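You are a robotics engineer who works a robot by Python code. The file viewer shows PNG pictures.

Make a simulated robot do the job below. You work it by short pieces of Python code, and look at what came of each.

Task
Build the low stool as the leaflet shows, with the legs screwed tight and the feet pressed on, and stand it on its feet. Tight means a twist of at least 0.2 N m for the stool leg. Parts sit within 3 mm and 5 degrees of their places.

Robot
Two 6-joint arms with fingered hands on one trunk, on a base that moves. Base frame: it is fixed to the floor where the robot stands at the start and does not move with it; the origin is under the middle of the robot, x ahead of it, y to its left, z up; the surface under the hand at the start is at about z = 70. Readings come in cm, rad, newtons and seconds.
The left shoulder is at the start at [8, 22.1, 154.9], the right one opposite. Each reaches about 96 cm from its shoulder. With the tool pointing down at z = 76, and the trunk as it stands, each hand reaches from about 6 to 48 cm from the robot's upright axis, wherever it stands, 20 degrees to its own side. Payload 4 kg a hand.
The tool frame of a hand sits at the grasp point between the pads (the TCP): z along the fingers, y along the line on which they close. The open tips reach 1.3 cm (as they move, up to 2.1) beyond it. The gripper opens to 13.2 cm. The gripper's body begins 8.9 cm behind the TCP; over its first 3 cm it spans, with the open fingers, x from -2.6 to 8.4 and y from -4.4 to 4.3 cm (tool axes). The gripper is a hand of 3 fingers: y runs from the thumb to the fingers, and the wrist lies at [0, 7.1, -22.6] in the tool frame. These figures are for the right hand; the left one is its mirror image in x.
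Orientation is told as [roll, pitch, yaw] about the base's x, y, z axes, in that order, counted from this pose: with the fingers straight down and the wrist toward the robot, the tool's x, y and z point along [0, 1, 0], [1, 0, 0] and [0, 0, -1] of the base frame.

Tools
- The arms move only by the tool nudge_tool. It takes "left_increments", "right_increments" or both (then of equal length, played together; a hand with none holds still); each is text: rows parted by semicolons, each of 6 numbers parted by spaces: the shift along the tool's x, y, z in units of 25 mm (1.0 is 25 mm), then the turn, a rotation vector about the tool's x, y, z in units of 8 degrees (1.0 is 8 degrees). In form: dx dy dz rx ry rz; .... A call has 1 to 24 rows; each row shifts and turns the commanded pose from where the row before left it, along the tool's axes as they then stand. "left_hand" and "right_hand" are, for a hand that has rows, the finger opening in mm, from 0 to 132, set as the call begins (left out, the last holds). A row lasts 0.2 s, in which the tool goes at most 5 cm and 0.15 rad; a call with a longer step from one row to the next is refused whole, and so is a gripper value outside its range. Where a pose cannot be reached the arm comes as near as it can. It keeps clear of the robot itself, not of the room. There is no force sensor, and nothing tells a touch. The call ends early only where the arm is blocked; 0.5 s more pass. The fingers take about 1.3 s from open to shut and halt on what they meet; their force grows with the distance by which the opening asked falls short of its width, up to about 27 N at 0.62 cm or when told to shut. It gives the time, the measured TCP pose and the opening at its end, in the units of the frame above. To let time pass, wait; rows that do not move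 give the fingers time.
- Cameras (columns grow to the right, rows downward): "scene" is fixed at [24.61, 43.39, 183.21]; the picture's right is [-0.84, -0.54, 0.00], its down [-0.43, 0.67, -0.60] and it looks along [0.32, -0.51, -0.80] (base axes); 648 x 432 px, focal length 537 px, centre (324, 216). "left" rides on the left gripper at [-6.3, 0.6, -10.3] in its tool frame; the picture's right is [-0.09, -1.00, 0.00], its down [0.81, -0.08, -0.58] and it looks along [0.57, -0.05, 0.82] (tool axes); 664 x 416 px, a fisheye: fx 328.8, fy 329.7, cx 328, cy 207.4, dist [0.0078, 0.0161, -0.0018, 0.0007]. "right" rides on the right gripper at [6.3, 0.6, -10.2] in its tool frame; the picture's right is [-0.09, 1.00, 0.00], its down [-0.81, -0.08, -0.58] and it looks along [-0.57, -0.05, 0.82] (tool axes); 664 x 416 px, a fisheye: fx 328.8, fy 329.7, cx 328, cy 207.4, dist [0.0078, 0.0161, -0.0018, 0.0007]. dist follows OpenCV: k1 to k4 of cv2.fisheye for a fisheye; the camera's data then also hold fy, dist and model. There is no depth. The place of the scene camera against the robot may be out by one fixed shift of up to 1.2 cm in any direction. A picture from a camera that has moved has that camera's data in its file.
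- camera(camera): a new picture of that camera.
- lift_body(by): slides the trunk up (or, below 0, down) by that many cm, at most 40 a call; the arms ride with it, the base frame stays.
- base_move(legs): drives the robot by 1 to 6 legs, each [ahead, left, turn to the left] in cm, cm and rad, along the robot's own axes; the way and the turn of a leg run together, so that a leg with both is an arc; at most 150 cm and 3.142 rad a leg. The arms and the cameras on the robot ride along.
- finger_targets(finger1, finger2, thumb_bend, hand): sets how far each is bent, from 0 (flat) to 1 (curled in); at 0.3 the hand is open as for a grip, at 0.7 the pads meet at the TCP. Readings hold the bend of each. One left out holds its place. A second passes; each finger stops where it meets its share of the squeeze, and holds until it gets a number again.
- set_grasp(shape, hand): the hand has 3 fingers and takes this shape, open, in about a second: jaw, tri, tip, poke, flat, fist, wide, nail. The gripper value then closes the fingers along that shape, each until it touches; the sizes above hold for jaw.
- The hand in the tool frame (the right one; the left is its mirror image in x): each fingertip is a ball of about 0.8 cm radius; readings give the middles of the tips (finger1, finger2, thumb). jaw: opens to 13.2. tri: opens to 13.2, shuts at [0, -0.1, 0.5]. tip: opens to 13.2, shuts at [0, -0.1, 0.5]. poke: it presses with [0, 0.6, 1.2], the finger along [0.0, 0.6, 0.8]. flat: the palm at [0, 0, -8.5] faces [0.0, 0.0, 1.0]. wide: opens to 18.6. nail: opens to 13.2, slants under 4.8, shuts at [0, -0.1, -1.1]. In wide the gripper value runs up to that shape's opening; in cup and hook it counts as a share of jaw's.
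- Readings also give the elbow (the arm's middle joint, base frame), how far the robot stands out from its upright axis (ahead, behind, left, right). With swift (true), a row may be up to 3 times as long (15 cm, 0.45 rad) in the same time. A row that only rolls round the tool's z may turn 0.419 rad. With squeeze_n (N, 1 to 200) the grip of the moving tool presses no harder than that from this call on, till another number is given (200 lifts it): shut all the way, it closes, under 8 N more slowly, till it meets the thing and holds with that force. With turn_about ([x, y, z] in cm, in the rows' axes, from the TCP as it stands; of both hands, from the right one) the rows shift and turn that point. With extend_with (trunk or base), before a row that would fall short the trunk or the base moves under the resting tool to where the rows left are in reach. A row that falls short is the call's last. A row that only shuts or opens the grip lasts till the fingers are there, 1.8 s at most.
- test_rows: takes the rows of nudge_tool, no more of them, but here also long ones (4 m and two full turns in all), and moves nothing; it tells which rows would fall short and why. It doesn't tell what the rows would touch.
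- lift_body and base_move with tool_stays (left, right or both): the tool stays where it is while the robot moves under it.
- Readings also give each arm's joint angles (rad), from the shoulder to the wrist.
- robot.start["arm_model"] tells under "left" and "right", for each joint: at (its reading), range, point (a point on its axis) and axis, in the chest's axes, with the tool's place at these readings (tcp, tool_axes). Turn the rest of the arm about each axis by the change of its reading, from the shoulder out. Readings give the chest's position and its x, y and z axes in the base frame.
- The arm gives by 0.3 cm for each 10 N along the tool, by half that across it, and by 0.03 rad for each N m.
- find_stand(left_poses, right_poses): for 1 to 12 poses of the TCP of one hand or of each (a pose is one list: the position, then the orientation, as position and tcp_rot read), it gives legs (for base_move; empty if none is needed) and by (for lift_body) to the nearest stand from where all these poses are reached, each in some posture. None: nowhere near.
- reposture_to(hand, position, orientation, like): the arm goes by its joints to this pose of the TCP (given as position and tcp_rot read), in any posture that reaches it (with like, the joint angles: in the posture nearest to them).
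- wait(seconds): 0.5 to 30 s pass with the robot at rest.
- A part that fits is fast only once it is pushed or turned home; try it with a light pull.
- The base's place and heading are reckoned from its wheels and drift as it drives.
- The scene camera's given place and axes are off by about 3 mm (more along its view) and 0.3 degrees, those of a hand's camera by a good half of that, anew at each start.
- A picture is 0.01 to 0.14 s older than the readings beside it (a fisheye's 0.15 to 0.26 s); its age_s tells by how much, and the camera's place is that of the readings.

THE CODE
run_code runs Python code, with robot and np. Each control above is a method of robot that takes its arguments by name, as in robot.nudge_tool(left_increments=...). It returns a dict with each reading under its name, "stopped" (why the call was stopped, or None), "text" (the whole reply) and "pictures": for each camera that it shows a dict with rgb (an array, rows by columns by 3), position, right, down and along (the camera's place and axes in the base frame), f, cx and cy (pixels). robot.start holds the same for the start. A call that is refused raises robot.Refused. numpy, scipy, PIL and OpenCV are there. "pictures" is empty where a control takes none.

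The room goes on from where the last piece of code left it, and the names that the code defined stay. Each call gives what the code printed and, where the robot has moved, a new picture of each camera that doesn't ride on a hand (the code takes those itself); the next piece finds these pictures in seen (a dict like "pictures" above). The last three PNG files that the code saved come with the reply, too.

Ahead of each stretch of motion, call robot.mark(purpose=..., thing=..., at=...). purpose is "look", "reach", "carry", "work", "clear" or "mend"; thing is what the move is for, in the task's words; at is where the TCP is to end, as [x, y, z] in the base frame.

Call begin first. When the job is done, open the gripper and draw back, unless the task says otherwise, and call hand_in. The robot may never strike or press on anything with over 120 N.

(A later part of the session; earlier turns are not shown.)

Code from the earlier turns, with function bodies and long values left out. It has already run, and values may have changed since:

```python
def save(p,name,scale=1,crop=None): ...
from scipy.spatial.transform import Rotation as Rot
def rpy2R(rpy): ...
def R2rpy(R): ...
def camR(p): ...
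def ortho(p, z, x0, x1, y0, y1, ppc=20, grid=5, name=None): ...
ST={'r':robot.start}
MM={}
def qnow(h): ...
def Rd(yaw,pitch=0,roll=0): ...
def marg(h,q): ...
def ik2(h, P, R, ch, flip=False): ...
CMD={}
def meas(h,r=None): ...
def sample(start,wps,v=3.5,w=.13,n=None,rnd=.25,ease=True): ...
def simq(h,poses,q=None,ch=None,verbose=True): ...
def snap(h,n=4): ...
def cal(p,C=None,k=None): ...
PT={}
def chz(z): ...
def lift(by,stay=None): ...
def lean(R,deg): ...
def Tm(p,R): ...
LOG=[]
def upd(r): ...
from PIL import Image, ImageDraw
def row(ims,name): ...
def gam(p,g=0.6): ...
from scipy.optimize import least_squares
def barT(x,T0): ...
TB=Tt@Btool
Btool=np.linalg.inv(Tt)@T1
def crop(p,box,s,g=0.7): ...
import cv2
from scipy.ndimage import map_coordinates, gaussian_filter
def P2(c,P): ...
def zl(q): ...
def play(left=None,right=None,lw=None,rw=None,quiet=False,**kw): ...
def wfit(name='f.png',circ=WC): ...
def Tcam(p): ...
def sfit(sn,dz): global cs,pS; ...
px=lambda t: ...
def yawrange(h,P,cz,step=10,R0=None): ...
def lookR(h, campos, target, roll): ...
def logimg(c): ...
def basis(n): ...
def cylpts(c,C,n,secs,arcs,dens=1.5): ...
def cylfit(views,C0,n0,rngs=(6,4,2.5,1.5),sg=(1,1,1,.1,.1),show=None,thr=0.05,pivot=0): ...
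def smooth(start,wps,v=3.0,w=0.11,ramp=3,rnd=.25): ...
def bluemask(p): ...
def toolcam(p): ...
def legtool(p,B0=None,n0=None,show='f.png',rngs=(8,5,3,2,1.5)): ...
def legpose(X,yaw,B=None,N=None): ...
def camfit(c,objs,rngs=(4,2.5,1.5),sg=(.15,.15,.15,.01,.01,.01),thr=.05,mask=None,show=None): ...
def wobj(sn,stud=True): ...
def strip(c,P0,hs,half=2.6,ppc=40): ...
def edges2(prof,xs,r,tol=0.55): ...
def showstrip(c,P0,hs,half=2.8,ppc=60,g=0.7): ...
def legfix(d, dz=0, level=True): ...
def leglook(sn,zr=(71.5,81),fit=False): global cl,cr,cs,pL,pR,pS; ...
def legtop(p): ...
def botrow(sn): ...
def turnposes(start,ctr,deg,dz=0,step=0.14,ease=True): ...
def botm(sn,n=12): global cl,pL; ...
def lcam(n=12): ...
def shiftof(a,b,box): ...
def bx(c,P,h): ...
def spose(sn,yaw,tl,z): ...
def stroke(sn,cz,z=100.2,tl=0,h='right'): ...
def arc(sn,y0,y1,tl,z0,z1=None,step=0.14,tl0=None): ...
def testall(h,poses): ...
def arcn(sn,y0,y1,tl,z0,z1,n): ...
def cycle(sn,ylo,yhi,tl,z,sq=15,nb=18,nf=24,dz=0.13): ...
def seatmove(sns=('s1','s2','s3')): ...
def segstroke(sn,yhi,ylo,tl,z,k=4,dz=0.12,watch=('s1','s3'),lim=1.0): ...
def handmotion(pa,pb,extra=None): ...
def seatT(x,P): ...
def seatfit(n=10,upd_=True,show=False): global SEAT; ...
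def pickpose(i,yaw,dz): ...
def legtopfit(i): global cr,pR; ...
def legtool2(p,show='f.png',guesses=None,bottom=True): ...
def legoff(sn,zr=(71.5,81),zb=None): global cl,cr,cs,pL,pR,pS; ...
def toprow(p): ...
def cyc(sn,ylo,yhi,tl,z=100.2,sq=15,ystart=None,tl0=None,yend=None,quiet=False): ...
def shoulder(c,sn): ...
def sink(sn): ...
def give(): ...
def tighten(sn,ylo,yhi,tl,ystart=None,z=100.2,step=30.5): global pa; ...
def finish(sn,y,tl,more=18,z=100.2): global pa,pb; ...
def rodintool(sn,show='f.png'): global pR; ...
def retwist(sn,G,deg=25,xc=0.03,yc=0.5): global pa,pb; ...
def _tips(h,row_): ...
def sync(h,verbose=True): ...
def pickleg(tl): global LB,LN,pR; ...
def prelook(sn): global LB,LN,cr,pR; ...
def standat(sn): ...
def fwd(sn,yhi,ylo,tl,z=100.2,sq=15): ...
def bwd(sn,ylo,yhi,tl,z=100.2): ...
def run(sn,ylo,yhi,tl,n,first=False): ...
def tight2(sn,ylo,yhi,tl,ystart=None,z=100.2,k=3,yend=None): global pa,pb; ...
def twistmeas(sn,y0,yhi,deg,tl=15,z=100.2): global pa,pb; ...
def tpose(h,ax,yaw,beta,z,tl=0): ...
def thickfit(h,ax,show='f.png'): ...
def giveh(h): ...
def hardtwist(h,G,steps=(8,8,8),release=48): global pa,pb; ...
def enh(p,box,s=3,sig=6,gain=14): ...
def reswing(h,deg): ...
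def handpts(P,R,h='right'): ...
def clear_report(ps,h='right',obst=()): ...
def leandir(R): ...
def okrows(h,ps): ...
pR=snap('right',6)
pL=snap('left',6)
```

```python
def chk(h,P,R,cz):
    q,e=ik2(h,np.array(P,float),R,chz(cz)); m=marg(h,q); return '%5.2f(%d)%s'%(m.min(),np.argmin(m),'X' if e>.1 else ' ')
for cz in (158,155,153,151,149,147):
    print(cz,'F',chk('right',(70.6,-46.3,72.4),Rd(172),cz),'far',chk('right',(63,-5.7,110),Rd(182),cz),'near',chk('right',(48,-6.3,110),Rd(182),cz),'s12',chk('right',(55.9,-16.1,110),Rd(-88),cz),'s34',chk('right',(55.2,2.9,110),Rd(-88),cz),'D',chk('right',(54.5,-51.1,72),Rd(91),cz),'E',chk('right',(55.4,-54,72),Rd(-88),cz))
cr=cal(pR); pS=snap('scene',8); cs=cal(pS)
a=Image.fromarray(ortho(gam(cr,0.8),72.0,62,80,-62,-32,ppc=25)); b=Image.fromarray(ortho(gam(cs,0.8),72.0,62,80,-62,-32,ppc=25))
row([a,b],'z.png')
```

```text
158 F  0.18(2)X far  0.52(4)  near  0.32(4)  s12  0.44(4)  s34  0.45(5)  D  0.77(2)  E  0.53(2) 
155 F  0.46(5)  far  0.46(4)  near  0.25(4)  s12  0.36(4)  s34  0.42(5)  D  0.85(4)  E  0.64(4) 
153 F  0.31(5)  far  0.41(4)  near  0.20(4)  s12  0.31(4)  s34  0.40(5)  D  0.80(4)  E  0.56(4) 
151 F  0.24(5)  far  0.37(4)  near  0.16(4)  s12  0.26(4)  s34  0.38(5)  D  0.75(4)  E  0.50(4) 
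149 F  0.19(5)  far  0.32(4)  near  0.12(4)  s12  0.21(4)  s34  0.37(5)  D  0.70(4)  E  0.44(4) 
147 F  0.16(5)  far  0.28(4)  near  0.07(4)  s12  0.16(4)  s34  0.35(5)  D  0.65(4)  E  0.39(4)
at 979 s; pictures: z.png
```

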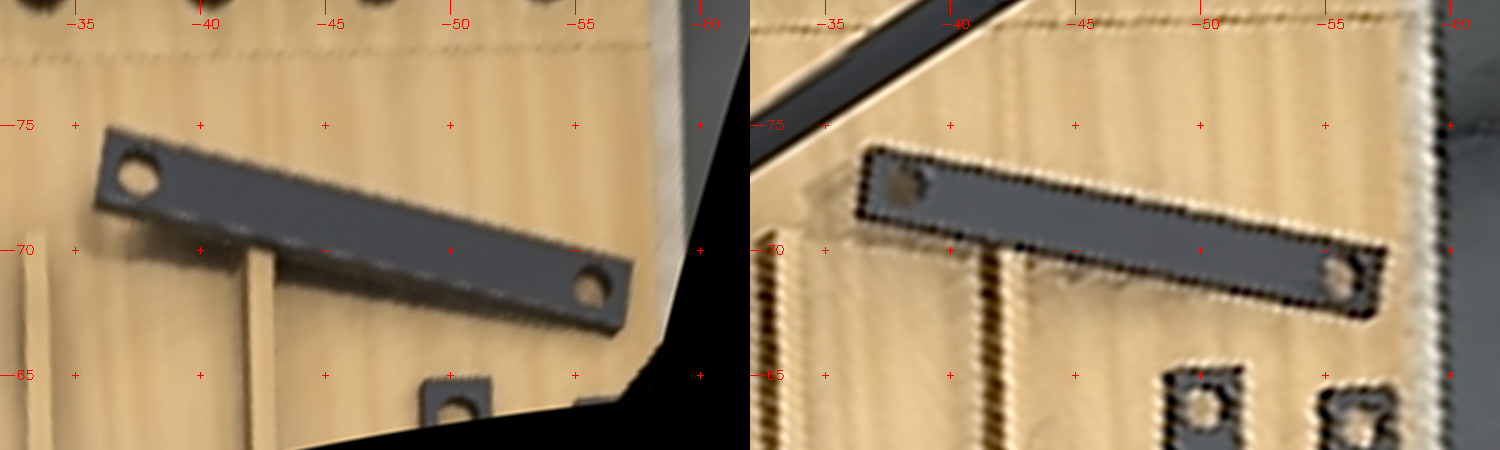

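```python
def railmodel(L,W=2.85,t=0.6,hr=0.86,step=0.25):
    def f(c):
        P=[];T=[];O=[]; h=np.array([L/2,W/2,t/2])
        for ax in range(3):
            a,b=[k for k in range(3) if k!=ax]
            for sa in (-1,1):
                for sb in (-1,1):
                    fa=sa*c[a]>h[a]; fb=sb*c[b]>h[b]
                    if fa==fb: continue
                    st=step*(2 if ax==0 else .6)
                    for s in np.linspace(-h[ax]+.22,h[ax]-.22,max(1,int((2*h[ax]-.4)/st))):
                        p=np.zeros(3);p[ax]=s;p[a]=sa*h[a];p[b]=sb*h[b]; tt=np.zeros(3);tt[ax]=1; o=np.zeros(3)
                        if fa:o[b]=sb
                        else:o[a]=sa
                        P.append(p);T.append(tt);O.append(o)
        sz=1 if c[2]>0 else -1
        for sx in (-1,1):
            C=np.array([sx*(L/2-1.5),0,0]); d=c-C; sh=d[:2]/max(abs(d[2]),1e-3)*t
            for th in np.linspace(0,2*np.pi,36,endpoint=False):
                u=np.array([np.cos(th),np.sin(th),0])
                for s in (1,-1):
                    if np.linalg.norm(hr*u[:2]-s*sh)<hr-0.08:
                        P.append(C+hr*u+[0,0,s*sz*t/2]);T.append(np.array([-u[1],u[0],0]));O.append(-u)
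        return np.array(P),np.array(T),np.array(O)
    def ins(X,m): return (np.abs(X)<np.array([L/2,W/2,t/2])+m).all(-1)
    return dict(f=f,ins=ins)
def rodmodel(secs,ends=(),step=0.5):
    # secs: (r,z0,z1) ; ends: (r,z,up)
    def f(c):
        P=[];T=[];O=[]; d=np.hypot(*c[:2]); ph=np.arctan2(c[1],c[0])
        for r,z0,z1 in secs:
            for s in (-1,1):
                th=ph+s*np.arccos(min(r/d,1)); u=np.array([np.cos(th),np.sin(th),0])
                for z in np.arange(z0+.3,z1-.25,step): P.append(r*u+[0,0,z]);T.append([0,0,1.]);O.append(u)
        for r,z,up in ends:
            far=(c[2]-z)*up>0
            for th in ph+(np.pi if far else 0)+np.linspace(-1.1,1.1,11):
                u=np.array([np.cos(th),np.sin(th),0]); P.append(r*u+[0,0,z]);T.append([-u[1],u[0],0]);O.append(u+[0,0,up])
        return np.array(P),np.array(T),np.array(O)
    def ins(X,m):
        rr=np.hypot(X[...,0],X[...,1]); o=np.zeros(rr.shape,bool)
        for r,z0,z1 in secs: o|=(rr<r+m)&(X[...,2]>z0-m)&(X[...,2]<z1+m)
        return o
    return dict(f=f,ins=ins)
def handcaps(h,r=None):
    r=r or ST['r']; T=Tm(*meas(h,r)); s=1 if h=='right' else -1; C=[]
    for k,t in enumerate(np.array(r[h+'_fingertips'])):
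        sg=1 if k<2 else -1
        dip=t+np.array([0,sg*1.5,-0.9]); pip=np.array([t[0],sg*max(3.7,sg*t[1]*0.55+3.2),-3.6]); mc=np.array([t[0],sg*2.8,-9.5])
        C+=[(t,dip,1.05),(dip,pip,1.35),(pip,mc,1.6)]
    C+=[(np.array([0,2.,-11]),np.array([0,-2.,-11]),3.3),(np.array([0,0,-12.]),np.array([0,7,-22.]),5.5),(np.array([s*3,.6,-11.]),np.array([s*6.8,.6,-11.]),2.6)]
    C=[((T@np.r_[a,1])[:3],(T@np.r_[b,1])[:3],rr) for a,b,rr in C]
    C.append(((T@[0,7.1,-22.6,1])[:3],np.array(r[h+'_elbow']),6.))
    return C
def segdist(P,Q,a,b):
    # least distance between segments P_i->Q and a->b (sampled)
    best=np.full(len(P),1e9); D=Q-P; dd=(D*D).sum(1)
    for s in np.linspace(0,1,max(3,int(np.linalg.norm(b-a)/0.7))):
        X=a+s*(b-a); t=np.clip(((X-P)*D).sum(1)/dd,0,1); best=np.minimum(best,np.linalg.norm(P+t[:,None]*D-X,axis=1))
    return best
def camadj(c,x):
    q=dict(c); M=camR(c); q['position']=np.array(c['position'],float)+M.T@x[:3]; q['right'],q['down'],q['along']=(M.T@Rot.from_rotvec(x[3:6]).as_matrix()).T; return q
def mfit(cams,objs,rngs=(5,3,2,1.5),thr=6,show=None,zs=None,verbose=True,caps=None,box=None):
    """cams: {name:(cam,sig6)} objs: {name:(model,T0,sig6[,cam names])}"""
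    cn=list(cams); on=list(objs); nc=len(cn)
    sig=np.concatenate([np.r_[cams[k][1],0.4] for k in cn]+[objs[k][2] for k in on]).astype(float); sig=np.maximum(sig,1e-5); x=np.zeros(len(sig))
    if caps is None: caps={h:handcaps(h) for h in ('left','right')}
    img={k:gaussian_filter(np.asarray(cams[k][0]['rgb'],float).mean(-1),0.5) for k in cn}
    def st(x):
        y=x*sig; return {k:camadj(cams[k][0],y[7*i:7*i+6]) for i,k in enumerate(cn)},{k:barT(y[7*nc+6*j:7*nc+6*j+6],objs[k][1]) for j,k in enumerate(on)},{k:y[7*i+6] for i,k in enumerate(cn)}
    W_=lambda T,P:P@T[:3,:3].T+T[:3,3]
    for rg in rngs:
        Cs,Ts,bs=st(x); obs=[]
        for k in cn:
            c=Cs[k]; cp=np.array(c['position']); H,Wd=img[k].shape
            for o in on:
                if len(objs[o])>3 and k not in objs[o][3]: continue
                T=Ts[o]; P,Tg,O=objs[o][0]['f'](T[:3,:3].T@(cp-T[:3,3])); X=W_(T,P)
                ok=((X-cp)@np.array(c['along'])>0.15*np.linalg.norm(X-cp,axis=1))
                uv=P2(c,X); tg=P2(c,W_(T,P+.02*Tg))-uv; tg/=np.linalg.norm(tg,axis=1)[:,None]+1e-12; nr=np.c_[-tg[:,1],tg[:,0]]
                nr*=np.sign(((P2(c,W_(T,P+.02*O))-uv)*nr).sum(1))[:,None]
                ok&=(uv[:,0]>5)&(uv[:,0]<Wd-6)&(uv[:,1]>5)&(uv[:,1]<H-6)
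                if 'hand' in c: ok&=np.hypot(uv[:,0]-328,uv[:,1]-207)<345
                for h in caps:
                    for a,b,rr in (caps[h][:9] if c.get('hand')==h else caps[h]): ok&=segdist(X,cp,a,b)>rr
                D=(X-cp); D/=np.linalg.norm(D,axis=1)[:,None]
                for o2 in on:
                    if o2==o: continue
                    S=X[:,None]+np.arange(-40,25,.25)[None,:,None]*D[:,None]; Ti=np.linalg.inv(Ts[o2])
                    ok&=~objs[o2][0]['ins'](W_(Ti,S),0.2).any(1)
                r_=rg if 'hand' in c else min(rg,2.5)
                ss=np.arange(-r_,r_+.01,.1); Q=uv[:,None]+ss[None,:,None]*nr[:,None]
                sm=lambda Q: map_coordinates(img[k],[Q[...,1],Q[...,0]],order=1,mode='nearest')
                G=gaussian_filter(sm(Q+.6*nr[:,None])-sm(Q-.6*nr[:,None]),(0,3),mode='nearest'); j=G.argmax(1); ok&=(j>0)&(j<len(ss)-1)&(G.max(1)>thr)
                if ok.any(): obs.append((k,o,P[ok],(uv+ss[j][:,None]*nr)[ok],nr[ok],np.minimum(G.max(1)/25,1)[ok]))
        def f(x):
            Cs,Ts,bs=st(x); return np.concatenate([(((P2(Cs[k],W_(Ts[o],P))-t)*nr).sum(1)+bs[k])*w/0.4 for k,o,P,t,nr,w in obs]+[x])
        s=least_squares(f,x,loss='soft_l1',f_scale=1.); x=s.x
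    Cs,Ts,bs=st(x)
    try: sd=np.sqrt(np.diag(np.linalg.inv(s.jac.T@s.jac)))*sig
    except: sd=sig
    if verbose:
        for i,k in enumerate(cn):
            r=np.concatenate([np.zeros(0)]+[((P2(Cs[k],W_(Ts[o],P))-t)*nr).sum(1)+bs[k] for k_,o,P,t,nr,w in obs if k_==k])
            y=(x*sig)[7*i:7*i+7]; print(k,'n',{o:len(P) for k_,o,P,*_ in obs if k_==k},'med %.2f'%np.median(np.abs(r)),'dcam',y[:3],np.degrees(y[3:6]),'bias %.2f'%y[6])
    if show:
        ims=[]
        for k in cn:
            U=[P2(Cs[k],W_(Ts[o],P)) for k_,o,P,*_ in obs if k_==k]
            if not U: continue
            U=np.concatenate(U); B=U if box is None else P2(Cs[k],np.array(box)); c=Cs[k]
            lo=np.maximum(B.min(0)-12,0).astype(int); hi=np.minimum(B.max(0)+12,np.array(c['rgb'].shape[1::-1])).astype(int); z=max(1,min(12,int(850/(hi[1]-lo[1])),int(1700/len(cn)/(hi[0]-lo[0]))))
            im=np.array(crop(c,(lo[0],lo[1],hi[0],hi[1]),z))
            for u in U: cv2.circle(im,(int((u[0]-lo[0]+.5)*z),int((u[1]-lo[1]+.5)*z)),1,(255,0,0),-1)
            ims.append(Image.fromarray(im))
        row(ims,show)
    return Cs,Ts,{k:sd[7*nc+6*j:7*nc+6*j+6] for j,k in enumerate(on)}
def railT(A,B):
    x=np.array(B,float)-A; x/=np.linalg.norm(x); y=np.cross([0,0,1.],x); y/=np.linalg.norm(y); return Tm((np.array(A)+B)/2,np.c_[x,y,np.cross(x,y)])
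def rdesc(T,L=22):
    a=(T@[-(L/2-1.5),0,0,1])[:3]; b=(T@[L/2-1.5,0,0,1])[:3]
    print('holes',a,b,'mid',T[:3,3],'yaw %.2f pitch %.2f roll %.2f'%(np.degrees(np.arctan2(T[1,0],T[0,0])),np.degrees(np.arcsin(T[2,0])),np.degrees(np.arcsin(T[2,1]))))
RL=railmodel(22.); RS=railmodel(18.)
Z6=np.zeros(6); SC=np.array([.1,.1,.1,.003,.003,.003])
T0=railT(np.array([69.2,-56.2,71.2]),[72,-37.5,72.7])
Cs,Ts,sd=mfit({'R':(cr,SC),'S':(cs,Z6)},{'F':(RL,T0,[1,1,.5,.1,.05,.05])},show='f.png'); rdesc(Ts['F']); print(sd); TF=Ts['F']
```

```text
R n {'F': 90} med 0.24 dcam [-0.01  0.01  0.04] [ 0.05  0.28 -0.47] bias -0.11
S n {'F': 153} med 0.10 dcam [0. 0. 0.] [-0.  0.  0.] bias -0.19
holes [ 68.98 -55.93  71.67] [ 72.   -37.22  72.99] mid [ 70.49 -46.57  72.33] yaw 80.83 pitch 3.99 roll -0.34
{'F': array([0.17, 0.12, 0.2 , 0.01, 0.  , 0.  ])}
at 979 s; pictures: f.png
```

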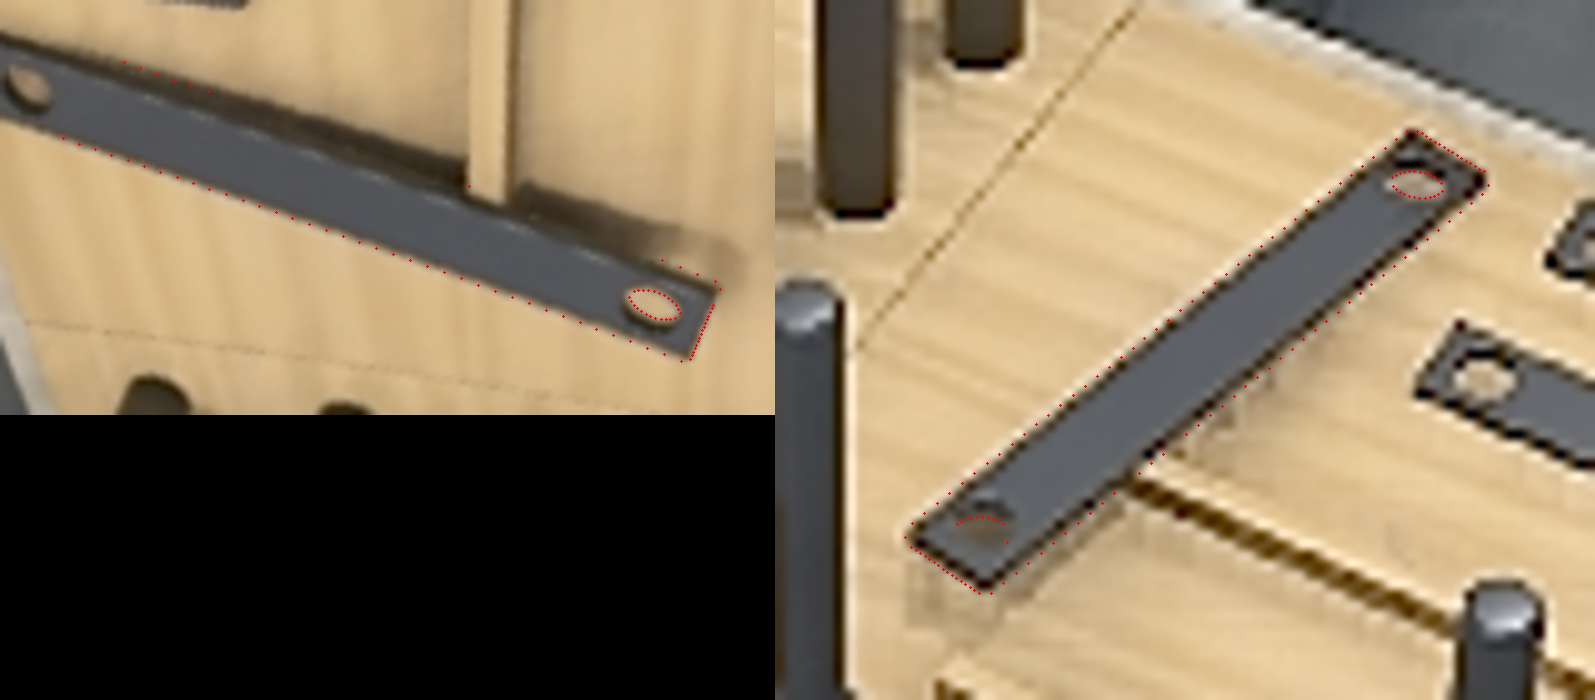

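```python
pR=snap('right',16); cr=cal(pR)
a=crop(pR,(115,50,175,95),14,0.6); b=crop(pR,(0,5,60,50),14,0.6); row([a,b],'z.png')
pL=snap('left',12); c=crop(pL,(340,160,520,225),9,0.6); c.save('l.png')
```

```text
at 979 s; pictures: z.png, l.png
```

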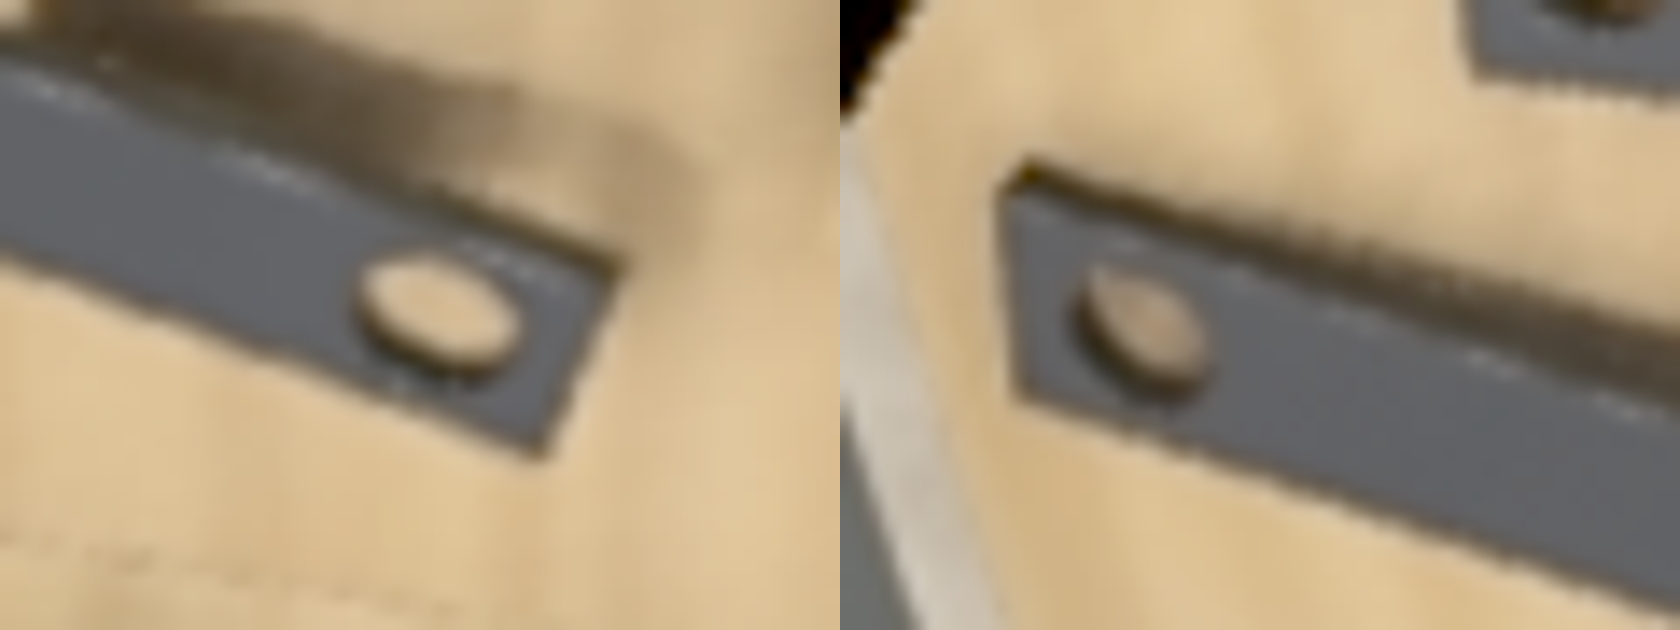

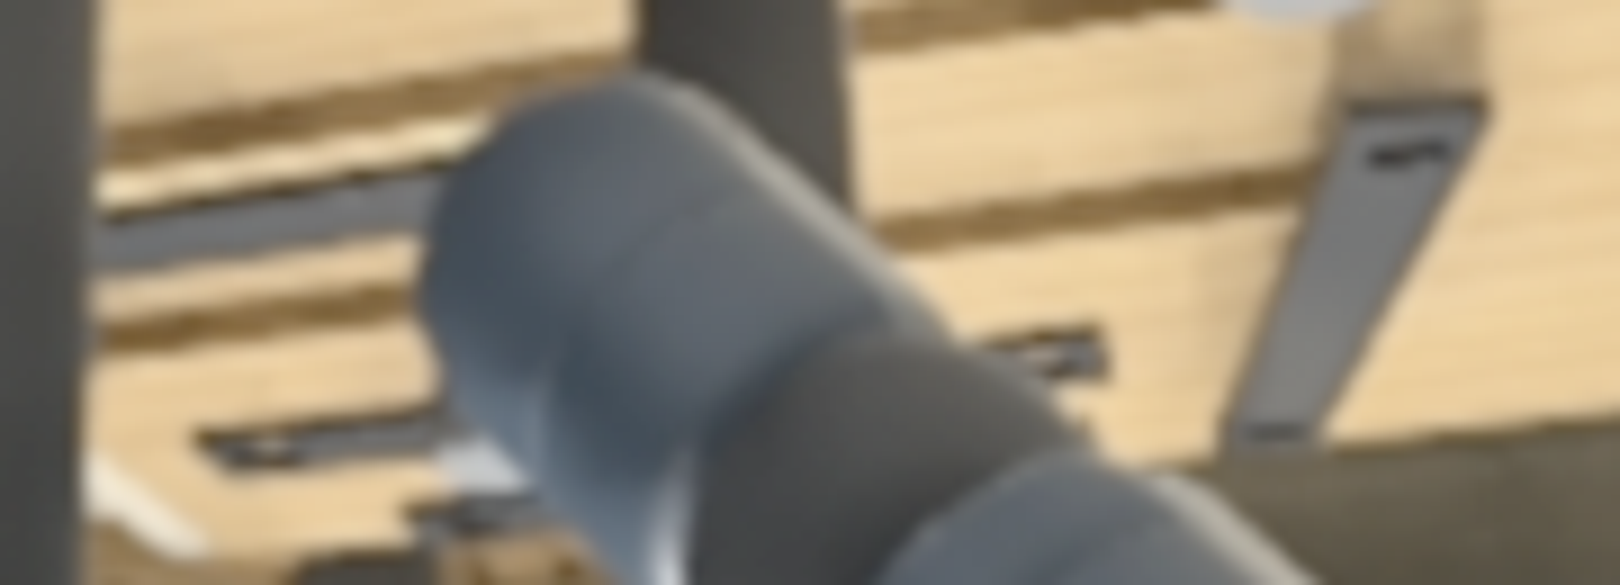

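```python
from scipy.optimize import minimize
def render_patch(c,T,L,W,t,hr,u0,v0,n=13,ss=4):
    us=u0+(np.arange(-n*ss,n*ss+1))/ss; vs=v0+(np.arange(-n*ss,n*ss+1))/ss
    U,V=np.meshgrid(us,vs); return U,V
def rays_(c,U,V):
    pts=np.stack([(U-c['cx'])/c['f'],(V-c['cy'])/c.get('fy',c['f'])],-1)
    if 'dist' in c and c.get('model','').startswith('fish'):
        td=np.linalg.norm(pts,axis=-1); th=td.copy(); k=c['dist']
        for i in range(8): th=td/(1+k[0]*th**2+k[1]*th**4+k[2]*th**6+k[3]*th**8)
        d=np.concatenate([pts*(np.sin(th)/np.maximum(td,1e-9))[...,None],np.cos(th)[...,None]],-1)
    else: d=np.concatenate([pts,np.ones(U.shape+(1,))],-1)
    return d@camR(c)
print({k:(v if k!='rgb' else 0) for k,v in cr.items() if k in('f','fy','cx','cy','model','dist')})
def holefit(c,T,sx,L=22,n=8,ss=4):
    C=(T@[sx*(L/2-1.5),0,0,1])[:3]; u0,v0=np.round(P2(c,C)[0]); U,V=render_patch(c,T,0,0,0,0,u0,v0,n+3,ss)
    D=rays_(c,U,V)@T[:3,:3]; o=T[:3,:3].T@(np.array(c['position'])-C)
    im=np.asarray(c['rgb'],float)[int(v0)-n:int(v0)+n+1,int(u0)-n:int(u0)+n+1]
    def at(z): return o[:2]+D[...,:2]*((z-o[2])/D[...,2])[...,None]
    def model(x):
        dx,dy,t,hr,bl=x; a=np.linalg.norm(at(0.25)-[dx,dy],axis=-1); b=np.linalg.norm(at(0.25-t)-[dx,dy],axis=-1)
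        A=np.clip((hr-a)/.04+.5,0,1); B=np.clip((hr-b)/.04+.5,0,1); ch=[1-A,A*(1-B),A*B]
        ch=[gaussian_filter(k,bl*ss)[3*ss:-3*ss or None:ss,3*ss:-3*ss or None:ss] for k in ch]; m=(a<1.15)[3*ss:-3*ss:ss,3*ss:-3*ss:ss]
        return np.stack(ch,-1),m
    m0=model([0,0,.5,.86,.7])[1]
    def f(x):
        M,_=model(x); Y=(im[m0]/255)**2.2; co=np.linalg.lstsq(M[m0],Y,rcond=None)[0]; co=np.clip(co,0.005,1); return ((M[m0]@co)**(1/2.2)-Y**(1/2.2)).ravel()*255
    s=least_squares(f,[0,0,.5,.86,.7],diff_step=None,x_scale=.1); print(s.x,np.std(s.fun))
for sx in (1,-1): holefit(cr,TF,sx)
```

```text
{'f': 328.8, 'cx': 328.0, 'cy': 207.4, 'fy': 329.7, 'dist': array([ 0.01,  0.02, -0.  ,  0.  ]), 'model': 'fisheye'}
[-0.2   0.16  0.64  0.87  0.61] 9.017887974249955
[-0.02  0.17  0.79  0.89  0.81] 14.080646194322858
at 979 s; pictures: none, as the robot has not moved
```

```python
sync('left'); sync('right')
T0=railT(np.array([69.2,-56.2,71.18]),[72.2,-37.5,72.65])
Cs,Ts,sd=mfit({'S':(cs,Z6)},{'F':(RL,T0,[1,1,.03,.02,.005,.05])}); rdesc(Ts['F']); TF=Ts['F']
def gripR(T,sg=-1):  # tool over a rail; sg=-1: camera toward the rail's -x end
    x=sg*T[:3,0]; z=-T[:3,2]; return np.c_[x,np.cross(z,x),z]
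CZ=153.0; dz=158.34-CZ
LO=lookR('left',np.array([37,23,99.]),[55,-7,100],0); print(LO[0],np.degrees(R2rpy(LO[1])))
P,R=CMD['left']; d=leandir(R); w1=(P+d*7+[0,0,0.5],R)
pl0=sample(CMD['left'],[w1],v=2.0)
goal=(LO[0]+[0,0,dz],LO[1])
pl=smooth(CMD['left'],[w1,(np.array([54,15,97.]),Rot.from_rotvec(0.55*Rot.from_matrix(goal[1]@R.T).as_rotvec()).as_matrix()@R),goal],v=3,w=.11)
simq('left',pl); print(okrows('left',pl)); clear_report(pl[6:],'left',[('s3',PT['s3'],106.4),('s4',PT['s4'],106.4)])
Rg=lean(gripR(TF),1.5); Pg=TF[:3,3]+0.6*TF[:3,0]-Rg@[0,0,0.42]; print(Pg,np.degrees(R2rpy(Rg)))
pr=smooth(CMD['right'],[(Pg+[0,0,5+dz],Rg)],v=3,w=.11); simq('right',pr); print(okrows('right',pr)); clear_report(pr,'right',[('s1',PT['s1'],106.4),('s2',PT['s2'],106.4)])
print(chk('left',LO[0],LO[1],CZ))
```

```text
left sync shift [-0.    0.03 -0.02] [-0.02 -0.03 -0.  ]
right sync shift [ 0.02  0.   -0.01] [ 0.  0. -0.]
S n {'F': 154} med 0.08 dcam [ 0. -0.  0.] [-0. -0.  0.] bias -0.16
holes [ 69.14 -56.26  71.28] [ 72.18 -37.55  72.54] mid [ 70.66 -46.91  71.91] yaw 80.77 pitch 3.81 roll 0.54
[43.23 12.69 98.65] [  56.34    4.52 -151.91]
left 16 rows; err 0.00 margin (0.191, 'row', 15, 'joint', 4) max dq 0.11 q [ 1.59 -0.27  1.8   1.16 -1.82  2.53]
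True
hand box [22.86 10.34 93.  ] [ 66.84  33.31 119.75]
   s3 9.6   s4 7.7
[ 70.77 -46.34  72.37] [ -3.82  -2.04 170.91]
right 15 rows; err 0.01 margin (0.082, 'row', 14, 'joint', 5) max dq 0.23 q [ 0.01  0.06  1.14 -0.07 -0.54 -2.92]
True
hand box [ 28.54 -55.61  81.21] [ 77.28 -23.22 119.32]
   s1 8.5   s2 18.8
 0.19(4)
at 979 s; pictures: scene
```

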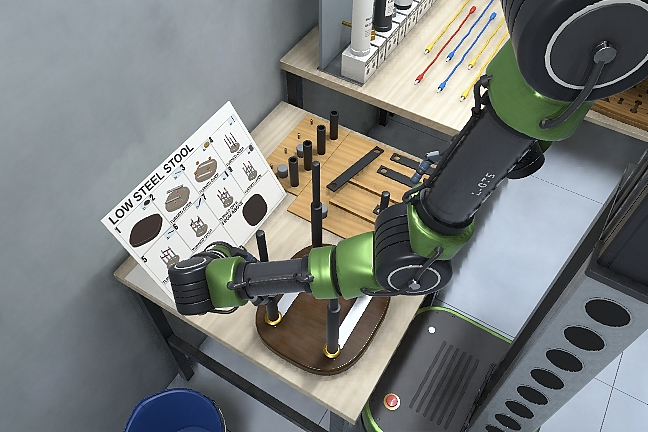

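```python
robot.mark(purpose='clear',thing='stool leg',at=[float(v) for v in LO[0]])
play(left=pl[:5],quiet=True)
robot.mark(purpose='reach',thing='long rail',at=[float(v) for v in Pg])
if ST['ok']: play(left=pl[5:],right=pr,lw=125,rw=46)
if ST['ok']: lift(-dz)
upd(robot.wait(seconds=0.5))
pR=snap('right',8); pL=snap('left',8); save(gam(pR,0.7),'r.png',2); save(gam(pL,0.7),'l.png',2)
```

```text
left t=984.1 [ 43.41  12.54 104.09] [  56.44    4.53 -151.95] w 12.46 | meas-cmd [ 0.18 -0.15  0.1 ] [-0.09 -0.05 -0.05] chest [20.07, -24.5, 158.22]
right t=984.1 [ 70.75 -46.19  82.49] [ -4.13  -2.06 170.86] w 4.59 | meas-cmd [-0.02  0.15 -0.22] [ 0.31 -0.02 -0.06] chest [20.07, -24.5, 158.22]
left t=985.5 [43.33 12.66 98.76] [  56.44    4.53 -151.95] w 12.46 | meas-cmd [ 0.1  -0.03  0.11] [-0.09 -0.05 -0.05] chest [20.01, -24.4, 153.07]
right t=985.5 [ 70.76 -46.2   77.28] [ -3.95  -2.01 170.86] w 4.59 | meas-cmd [-0.01  0.14 -0.09] [ 0.13 -0.05 -0.06] chest [20.01, -24.4, 153.07]
at 986 s; pictures: scene, r.png, l.png
```

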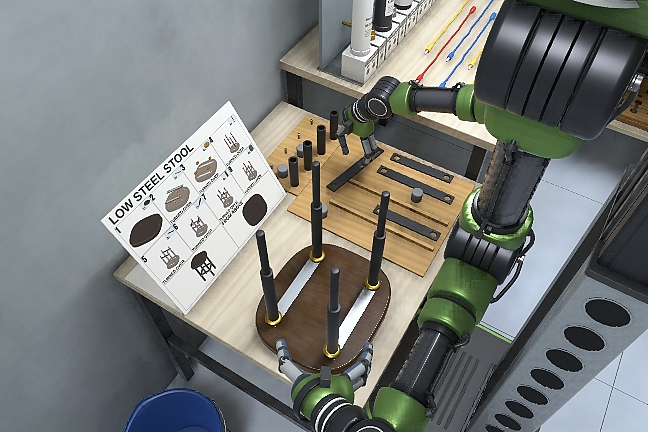

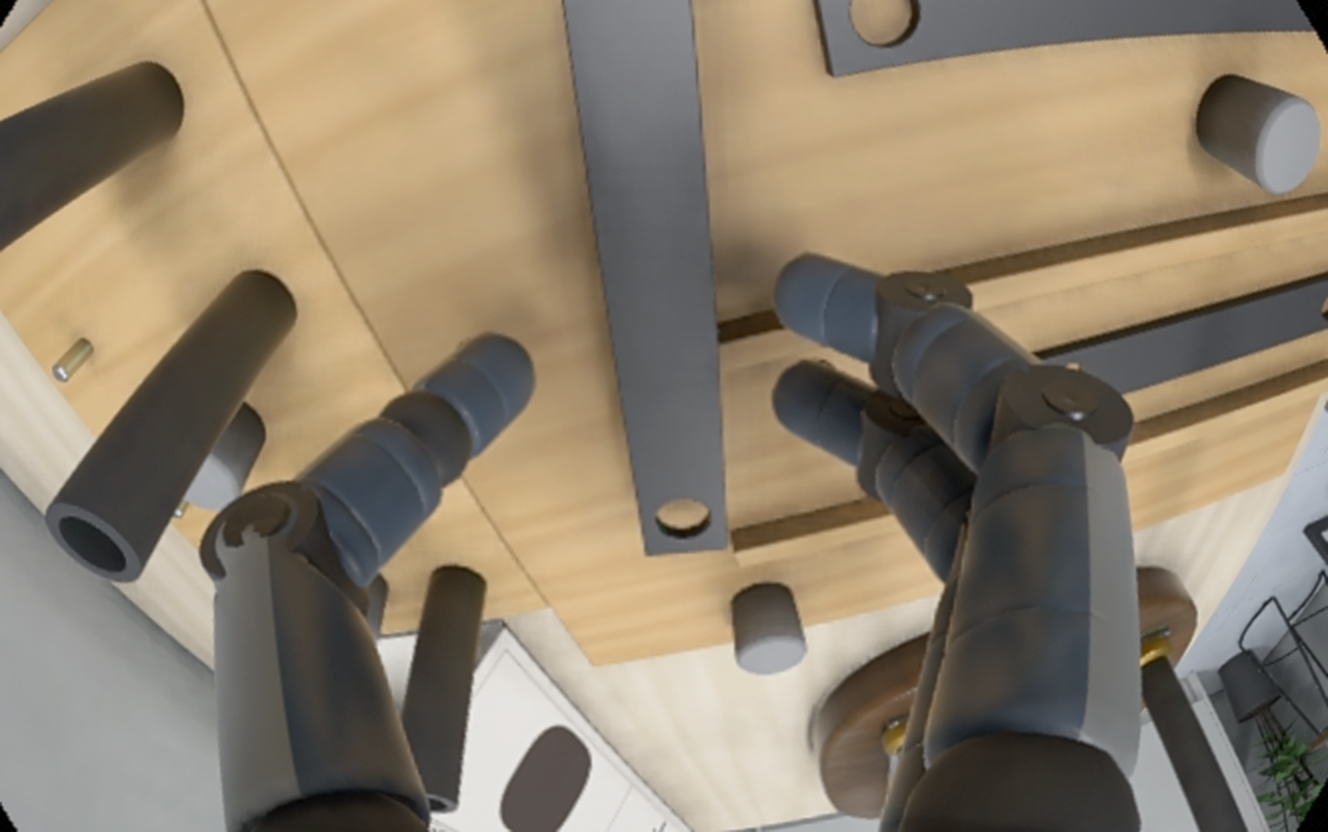

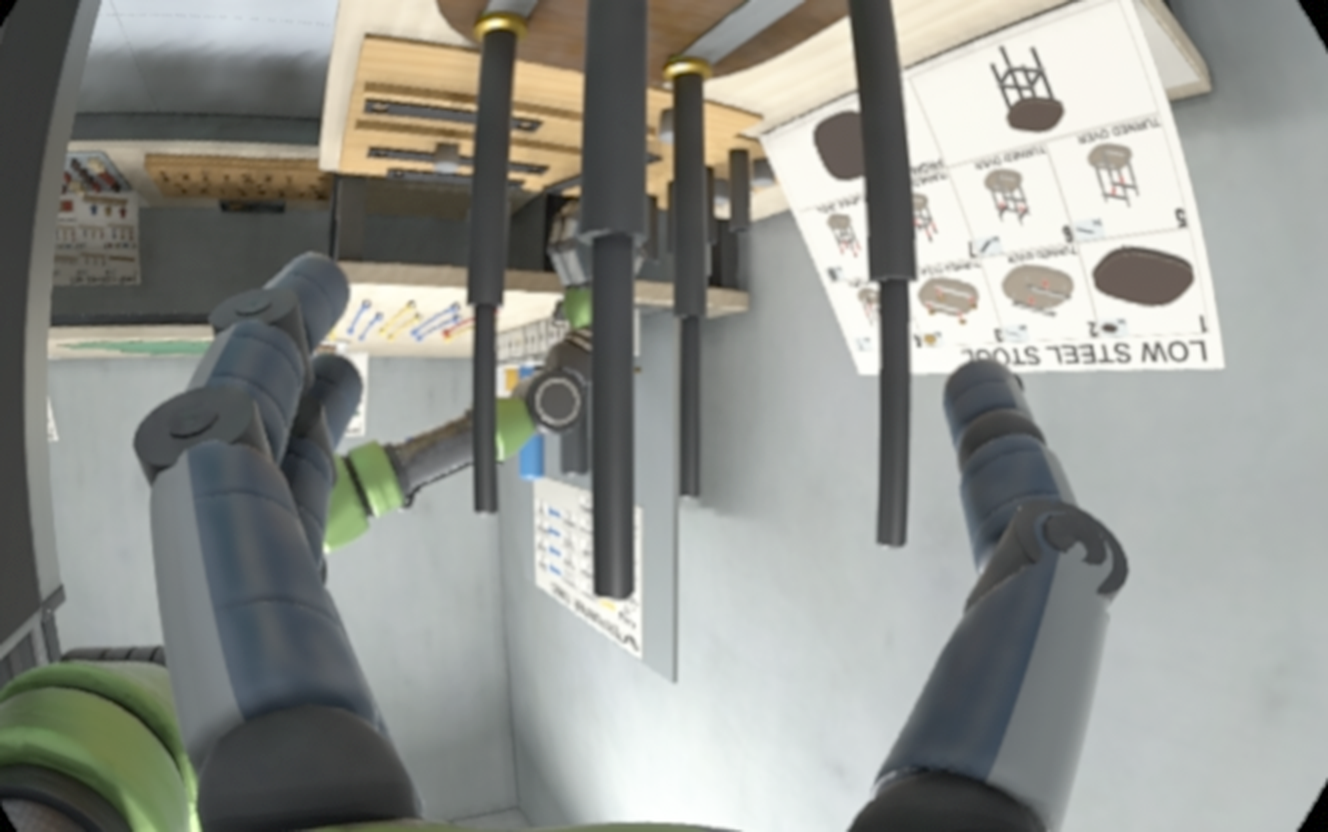

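```python
pS=snap('scene',12); cs=cal(pS); pL=snap('left',12); cl=cal(pL); pR=snap('right',12); cr=cal(pR)
# legs: frame origin at the top of the leg
LEG=rodmodel([(0.775,-13,-0.14),(1.2,-31.5,-13)],[(0.68,0,1),(1.2,-13,1)])
LT={k:Tm(np.r_[PT[k][:2],106.4],np.eye(3)) for k in ('s1','s2','s3','s4')}
Cs,Ts,sd=mfit({'L':(cl,SC*1.5),'S':(cs,Z6)},{k:(LEG,LT[k],[.15,.15,.2,.004,.004,0]) for k in LT},show='f.png')
for k in LT: print(k,Ts[k][:3,3],'base',(Ts[k]@[0,0,-32,1])[:3],sd[k][:3])
for a,b in (('s1','s2'),('s3','s4'),('s1','s3'),('s2','s4')): print(a,b,np.linalg.norm(Ts[a][:3,3]-Ts[b][:3,3]))
CLs,TLs=Cs,Ts
TD=railT(PT['D1'],PT['D2'])
Cs,Ts,sd=mfit({'R':(cr,SC*.7),'S':(cs,Z6)},{'F':(RL,TF,[1,1,.2,.05,.01,.05]),'D':(RL,TD,[.3,.3,.02,0,0,.02])},show='g.png'); rdesc(Ts['F']); rdesc(Ts['D']); print(sd)
holefit(Cs['R'],Ts['F'],1,n=18)
```

```text
L n {'s1': 115, 's2': 110, 's3': 93, 's4': 126} med 0.15 dcam [-0.11 -0.01 -0.1 ] [-0.19  0.17 -0.16] bias -0.15
S n {'s1': 134, 's2': 134, 's3': 117, 's4': 131} med 0.19 dcam [-0. -0. -0.] [-0. -0.  0.] bias -0.09
s1 [ 48.48 -16.54 106.45] base [ 48.53 -16.6   74.45] [0.03 0.06 0.07]
s2 [ 63.47 -15.92 106.45] base [ 63.54 -16.    74.45] [0.04 0.06 0.07]
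s3 [ 47.62   2.69 106.34] base [47.56  2.68 74.34] [0.05 0.08 0.07]
s4 [ 62.79   3.1  106.45] base [62.69  3.08 74.45] [0.04 0.04 0.07]
s1 s2 15.009367451116505
s3 s4 15.177185652805925
s1 s3 19.25092679781067
s2 s4 19.031766908466285
R n {'F': 99, 'D': 38} med 0.19 dcam [-0.12 -0.01 -0.09] [ 0.23 -0.06  0.  ] bias -0.22
S n {'F': 101, 'D': 166} med 0.14 dcam [-0.  0.  0.] [-0. -0.  0.] bias -0.09
holes [ 69.15 -56.19  71.35] [ 72.08 -37.46  72.71] mid [ 70.61 -46.83  72.03] yaw 81.09 pitch 4.09 roll 1.05
holes [ 44.98 -51.31  71.05] [ 63.97 -50.9   71.05] mid [ 54.47 -51.1   71.05] yaw 1.23 pitch -0.02 roll 0.00
{'F': array([0.04, 0.03, 0.04, 0.01, 0.  , 0.  ]), 'D': array([0.02, 0.03, 0.03, 0.  , 0.  , 0.  ])}
[ 0.02 -0.    0.6   0.87  0.61] 9.283715693298916
at 986 s; pictures: f.png, g.png
```

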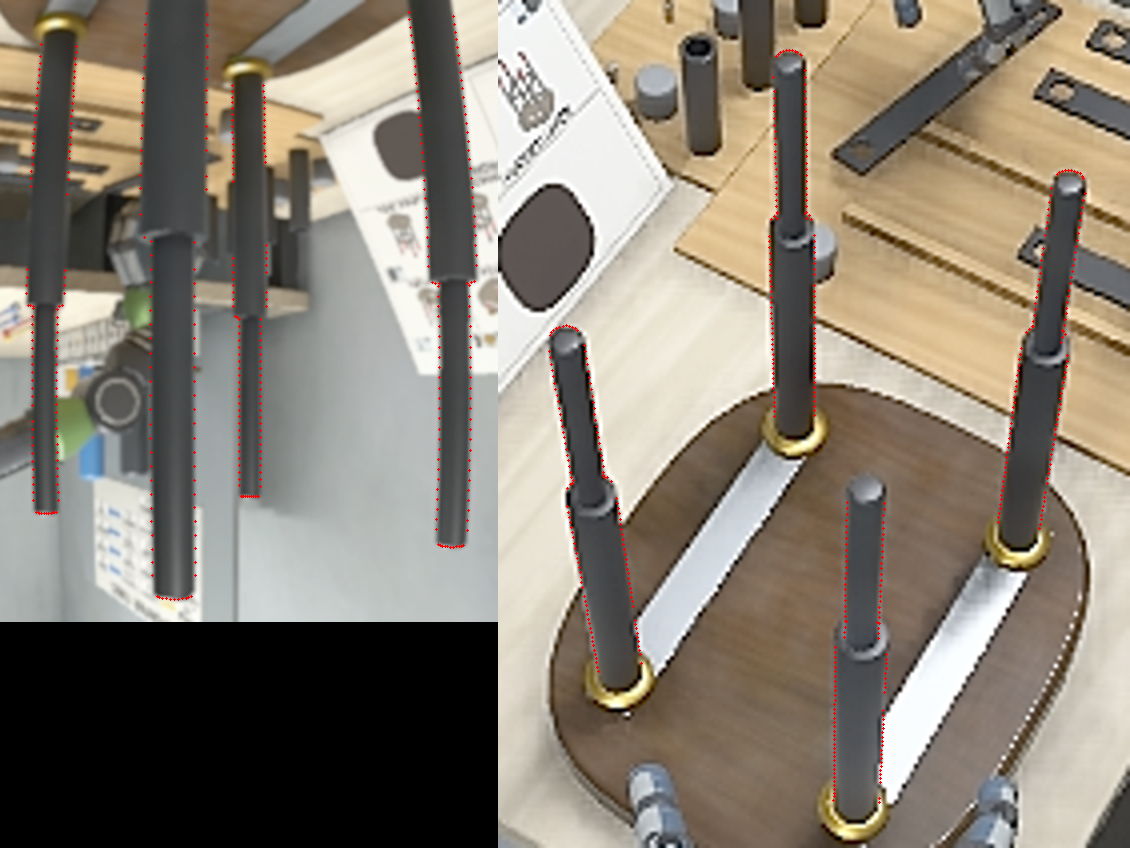

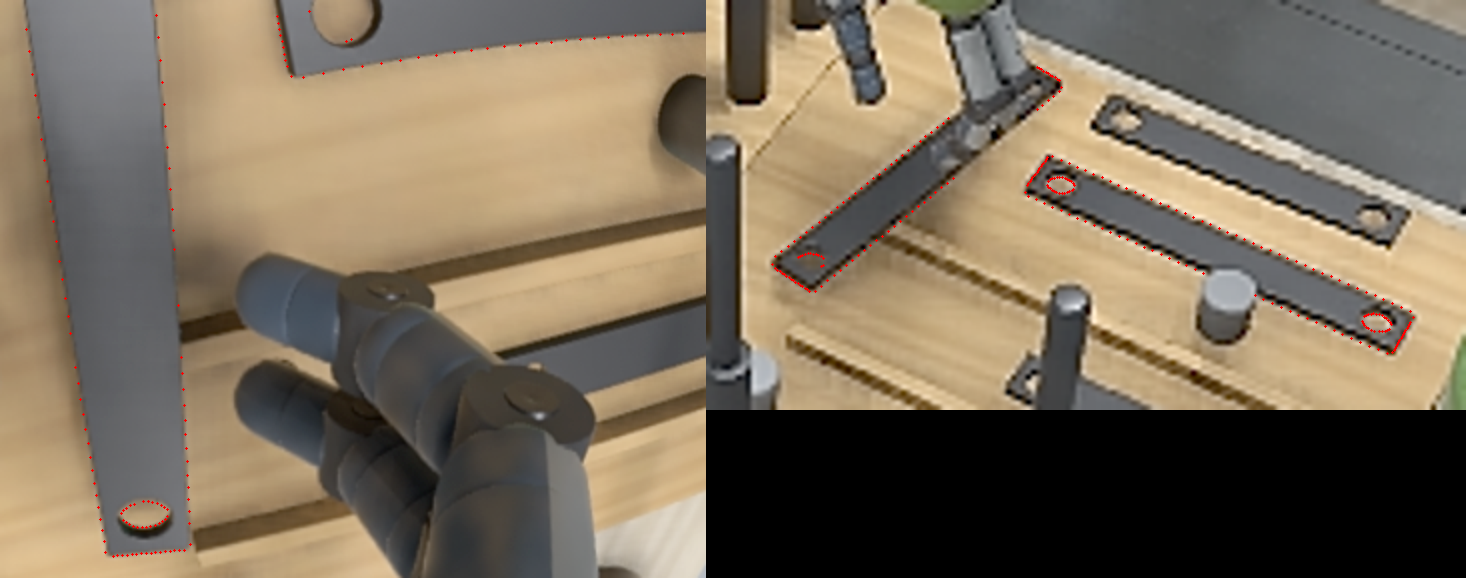

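```python
for W in (2.85,2.9,2.95,3.0):
    M=railmodel(22.,W,0.6,0.87)
    Cs,Ts,sd=mfit({'R':(cr,SC*.7),'S':(cs,Z6)},{'F':(M,TF,[1,1,.2,.05,.01,.05]),'D':(M,TD,[.3,.3,.02,0,0,.02])},verbose=True); print(W); rdesc(Ts['F'])
LXY={'s1':(-7.5,-9.5),'s2':(7.5,-9.5),'s3':(-7.5,9.5),'s4':(7.5,9.5)}
def multimodel(parts):
    def ins(X,m):
        o=np.zeros(X.shape[:-1],bool)
        for M,d in parts: o|=M['ins'](X-d,m)
        return o
    def f(c):
        out=[]
        for i,(M,d) in enumerate(parts):
            P,T,O=M['f'](c-d); P=P+d; D=P-c; D/=np.linalg.norm(D,axis=1)[:,None]; S=P[:,None]+np.arange(-30,30,.25)[None,:,None]*D[:,None]; ok=np.ones(len(P),bool)
            for j,(M2,d2) in enumerate(parts):
                if j!=i: ok&=~M2['ins'](S-d2,0.25).any(1)
            out.append((P[ok],T[ok],O[ok]))
        return [np.concatenate([o[k] for o in out]) for k in range(3)]
    return dict(f=f,ins=ins)
STOOL=multimodel([(LEG,np.r_[LXY[k],0]) for k in LXY])
TS=Tm(np.array([55.57,-6.65,106.43]),Rot.from_euler('z',2.1,degrees=True).as_matrix())
Cs,Ts,sd=mfit({'L':(cl,SC*1.5),'S':(cs,Z6)},{'st':(STOOL,TS,[.15,.15,.2,.001,.001,.01])},show='f.png'); TS=Ts['st']; CLO=Cs['L']
def tops(T): return {k:(T@np.r_[LXY[k],0,1])[:3] for k in LXY}
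print(tops(TS),np.degrees(np.arctan2(TS[1,0],TS[0,0])),sd)
```

```text
R n {'F': 100, 'D': 38} med 0.20 dcam [-0.12 -0.01 -0.11] [ 0.21 -0.05  0.  ] bias -0.18
S n {'F': 101, 'D': 166} med 0.13 dcam [0. 0. 0.] [-0. -0.  0.] bias -0.09
2.85
holes [ 69.15 -56.18  71.35] [ 72.08 -37.46  72.71] mid [ 70.62 -46.82  72.03] yaw 81.10 pitch 4.12 roll 1.12
R n {'F': 99, 'D': 37} med 0.24 dcam [-0.12  0.04 -0.16] [ 0.28 -0.07  0.  ] bias -0.35
S n {'F': 101, 'D': 166} med 0.16 dcam [-0.  0.  0.] [-0.  0.  0.] bias -0.13
2.9
holes [ 69.16 -56.15  71.34] [ 72.09 -37.43  72.73] mid [ 70.62 -46.79  72.04] yaw 81.11 pitch 4.17 roll 1.76
R n {'F': 84, 'D': 37} med 0.22 dcam [-0.11  0.06 -0.19] [ 0.27 -0.08  0.02] bias -0.44
S n {'F': 103, 'D': 168} med 0.18 dcam [0. 0. 0.] [-0.  0.  0.] bias -0.17
2.95
holes [ 69.17 -56.13  71.36] [ 72.08 -37.4   72.74] mid [ 70.63 -46.77  72.05] yaw 81.16 pitch 4.16 roll 2.41
R n {'F': 64, 'D': 37} med 0.19 dcam [-0.04 -0.05  0.04] [ 0.07 -0.06  0.03] bias -0.05
S n {'F': 102, 'D': 168} med 0.18 dcam [0. 0. 0.] [-0.  0.  0.] bias -0.22
3.0
holes [ 69.18 -56.16  71.4 ] [ 72.09 -37.43  72.68] mid [ 70.64 -46.8   72.04] yaw 81.15 pitch 3.87 roll 2.72
L n {'st': 446} med 0.15 dcam [-0.07  0.22 -0.11] [-0.09  0.12 -0.16] bias -0.14
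S n {'st': 515} med 0.19 dcam [-0. -0.  0.] [-0. -0.  0.] bias -0.09
{'s1': array([ 48.44, -16.41, 106.61]), 's2': array([ 63.43, -15.81, 106.61]), 's3': array([ 47.68,   2.57, 106.59]), 's4': array([ 62.67,   3.17, 106.59])} 2.287936891994145 {'st': array([0.02, 0.03, 0.05, 0.  , 0.  , 0.  ])}
at 986 s; pictures: f.png
```

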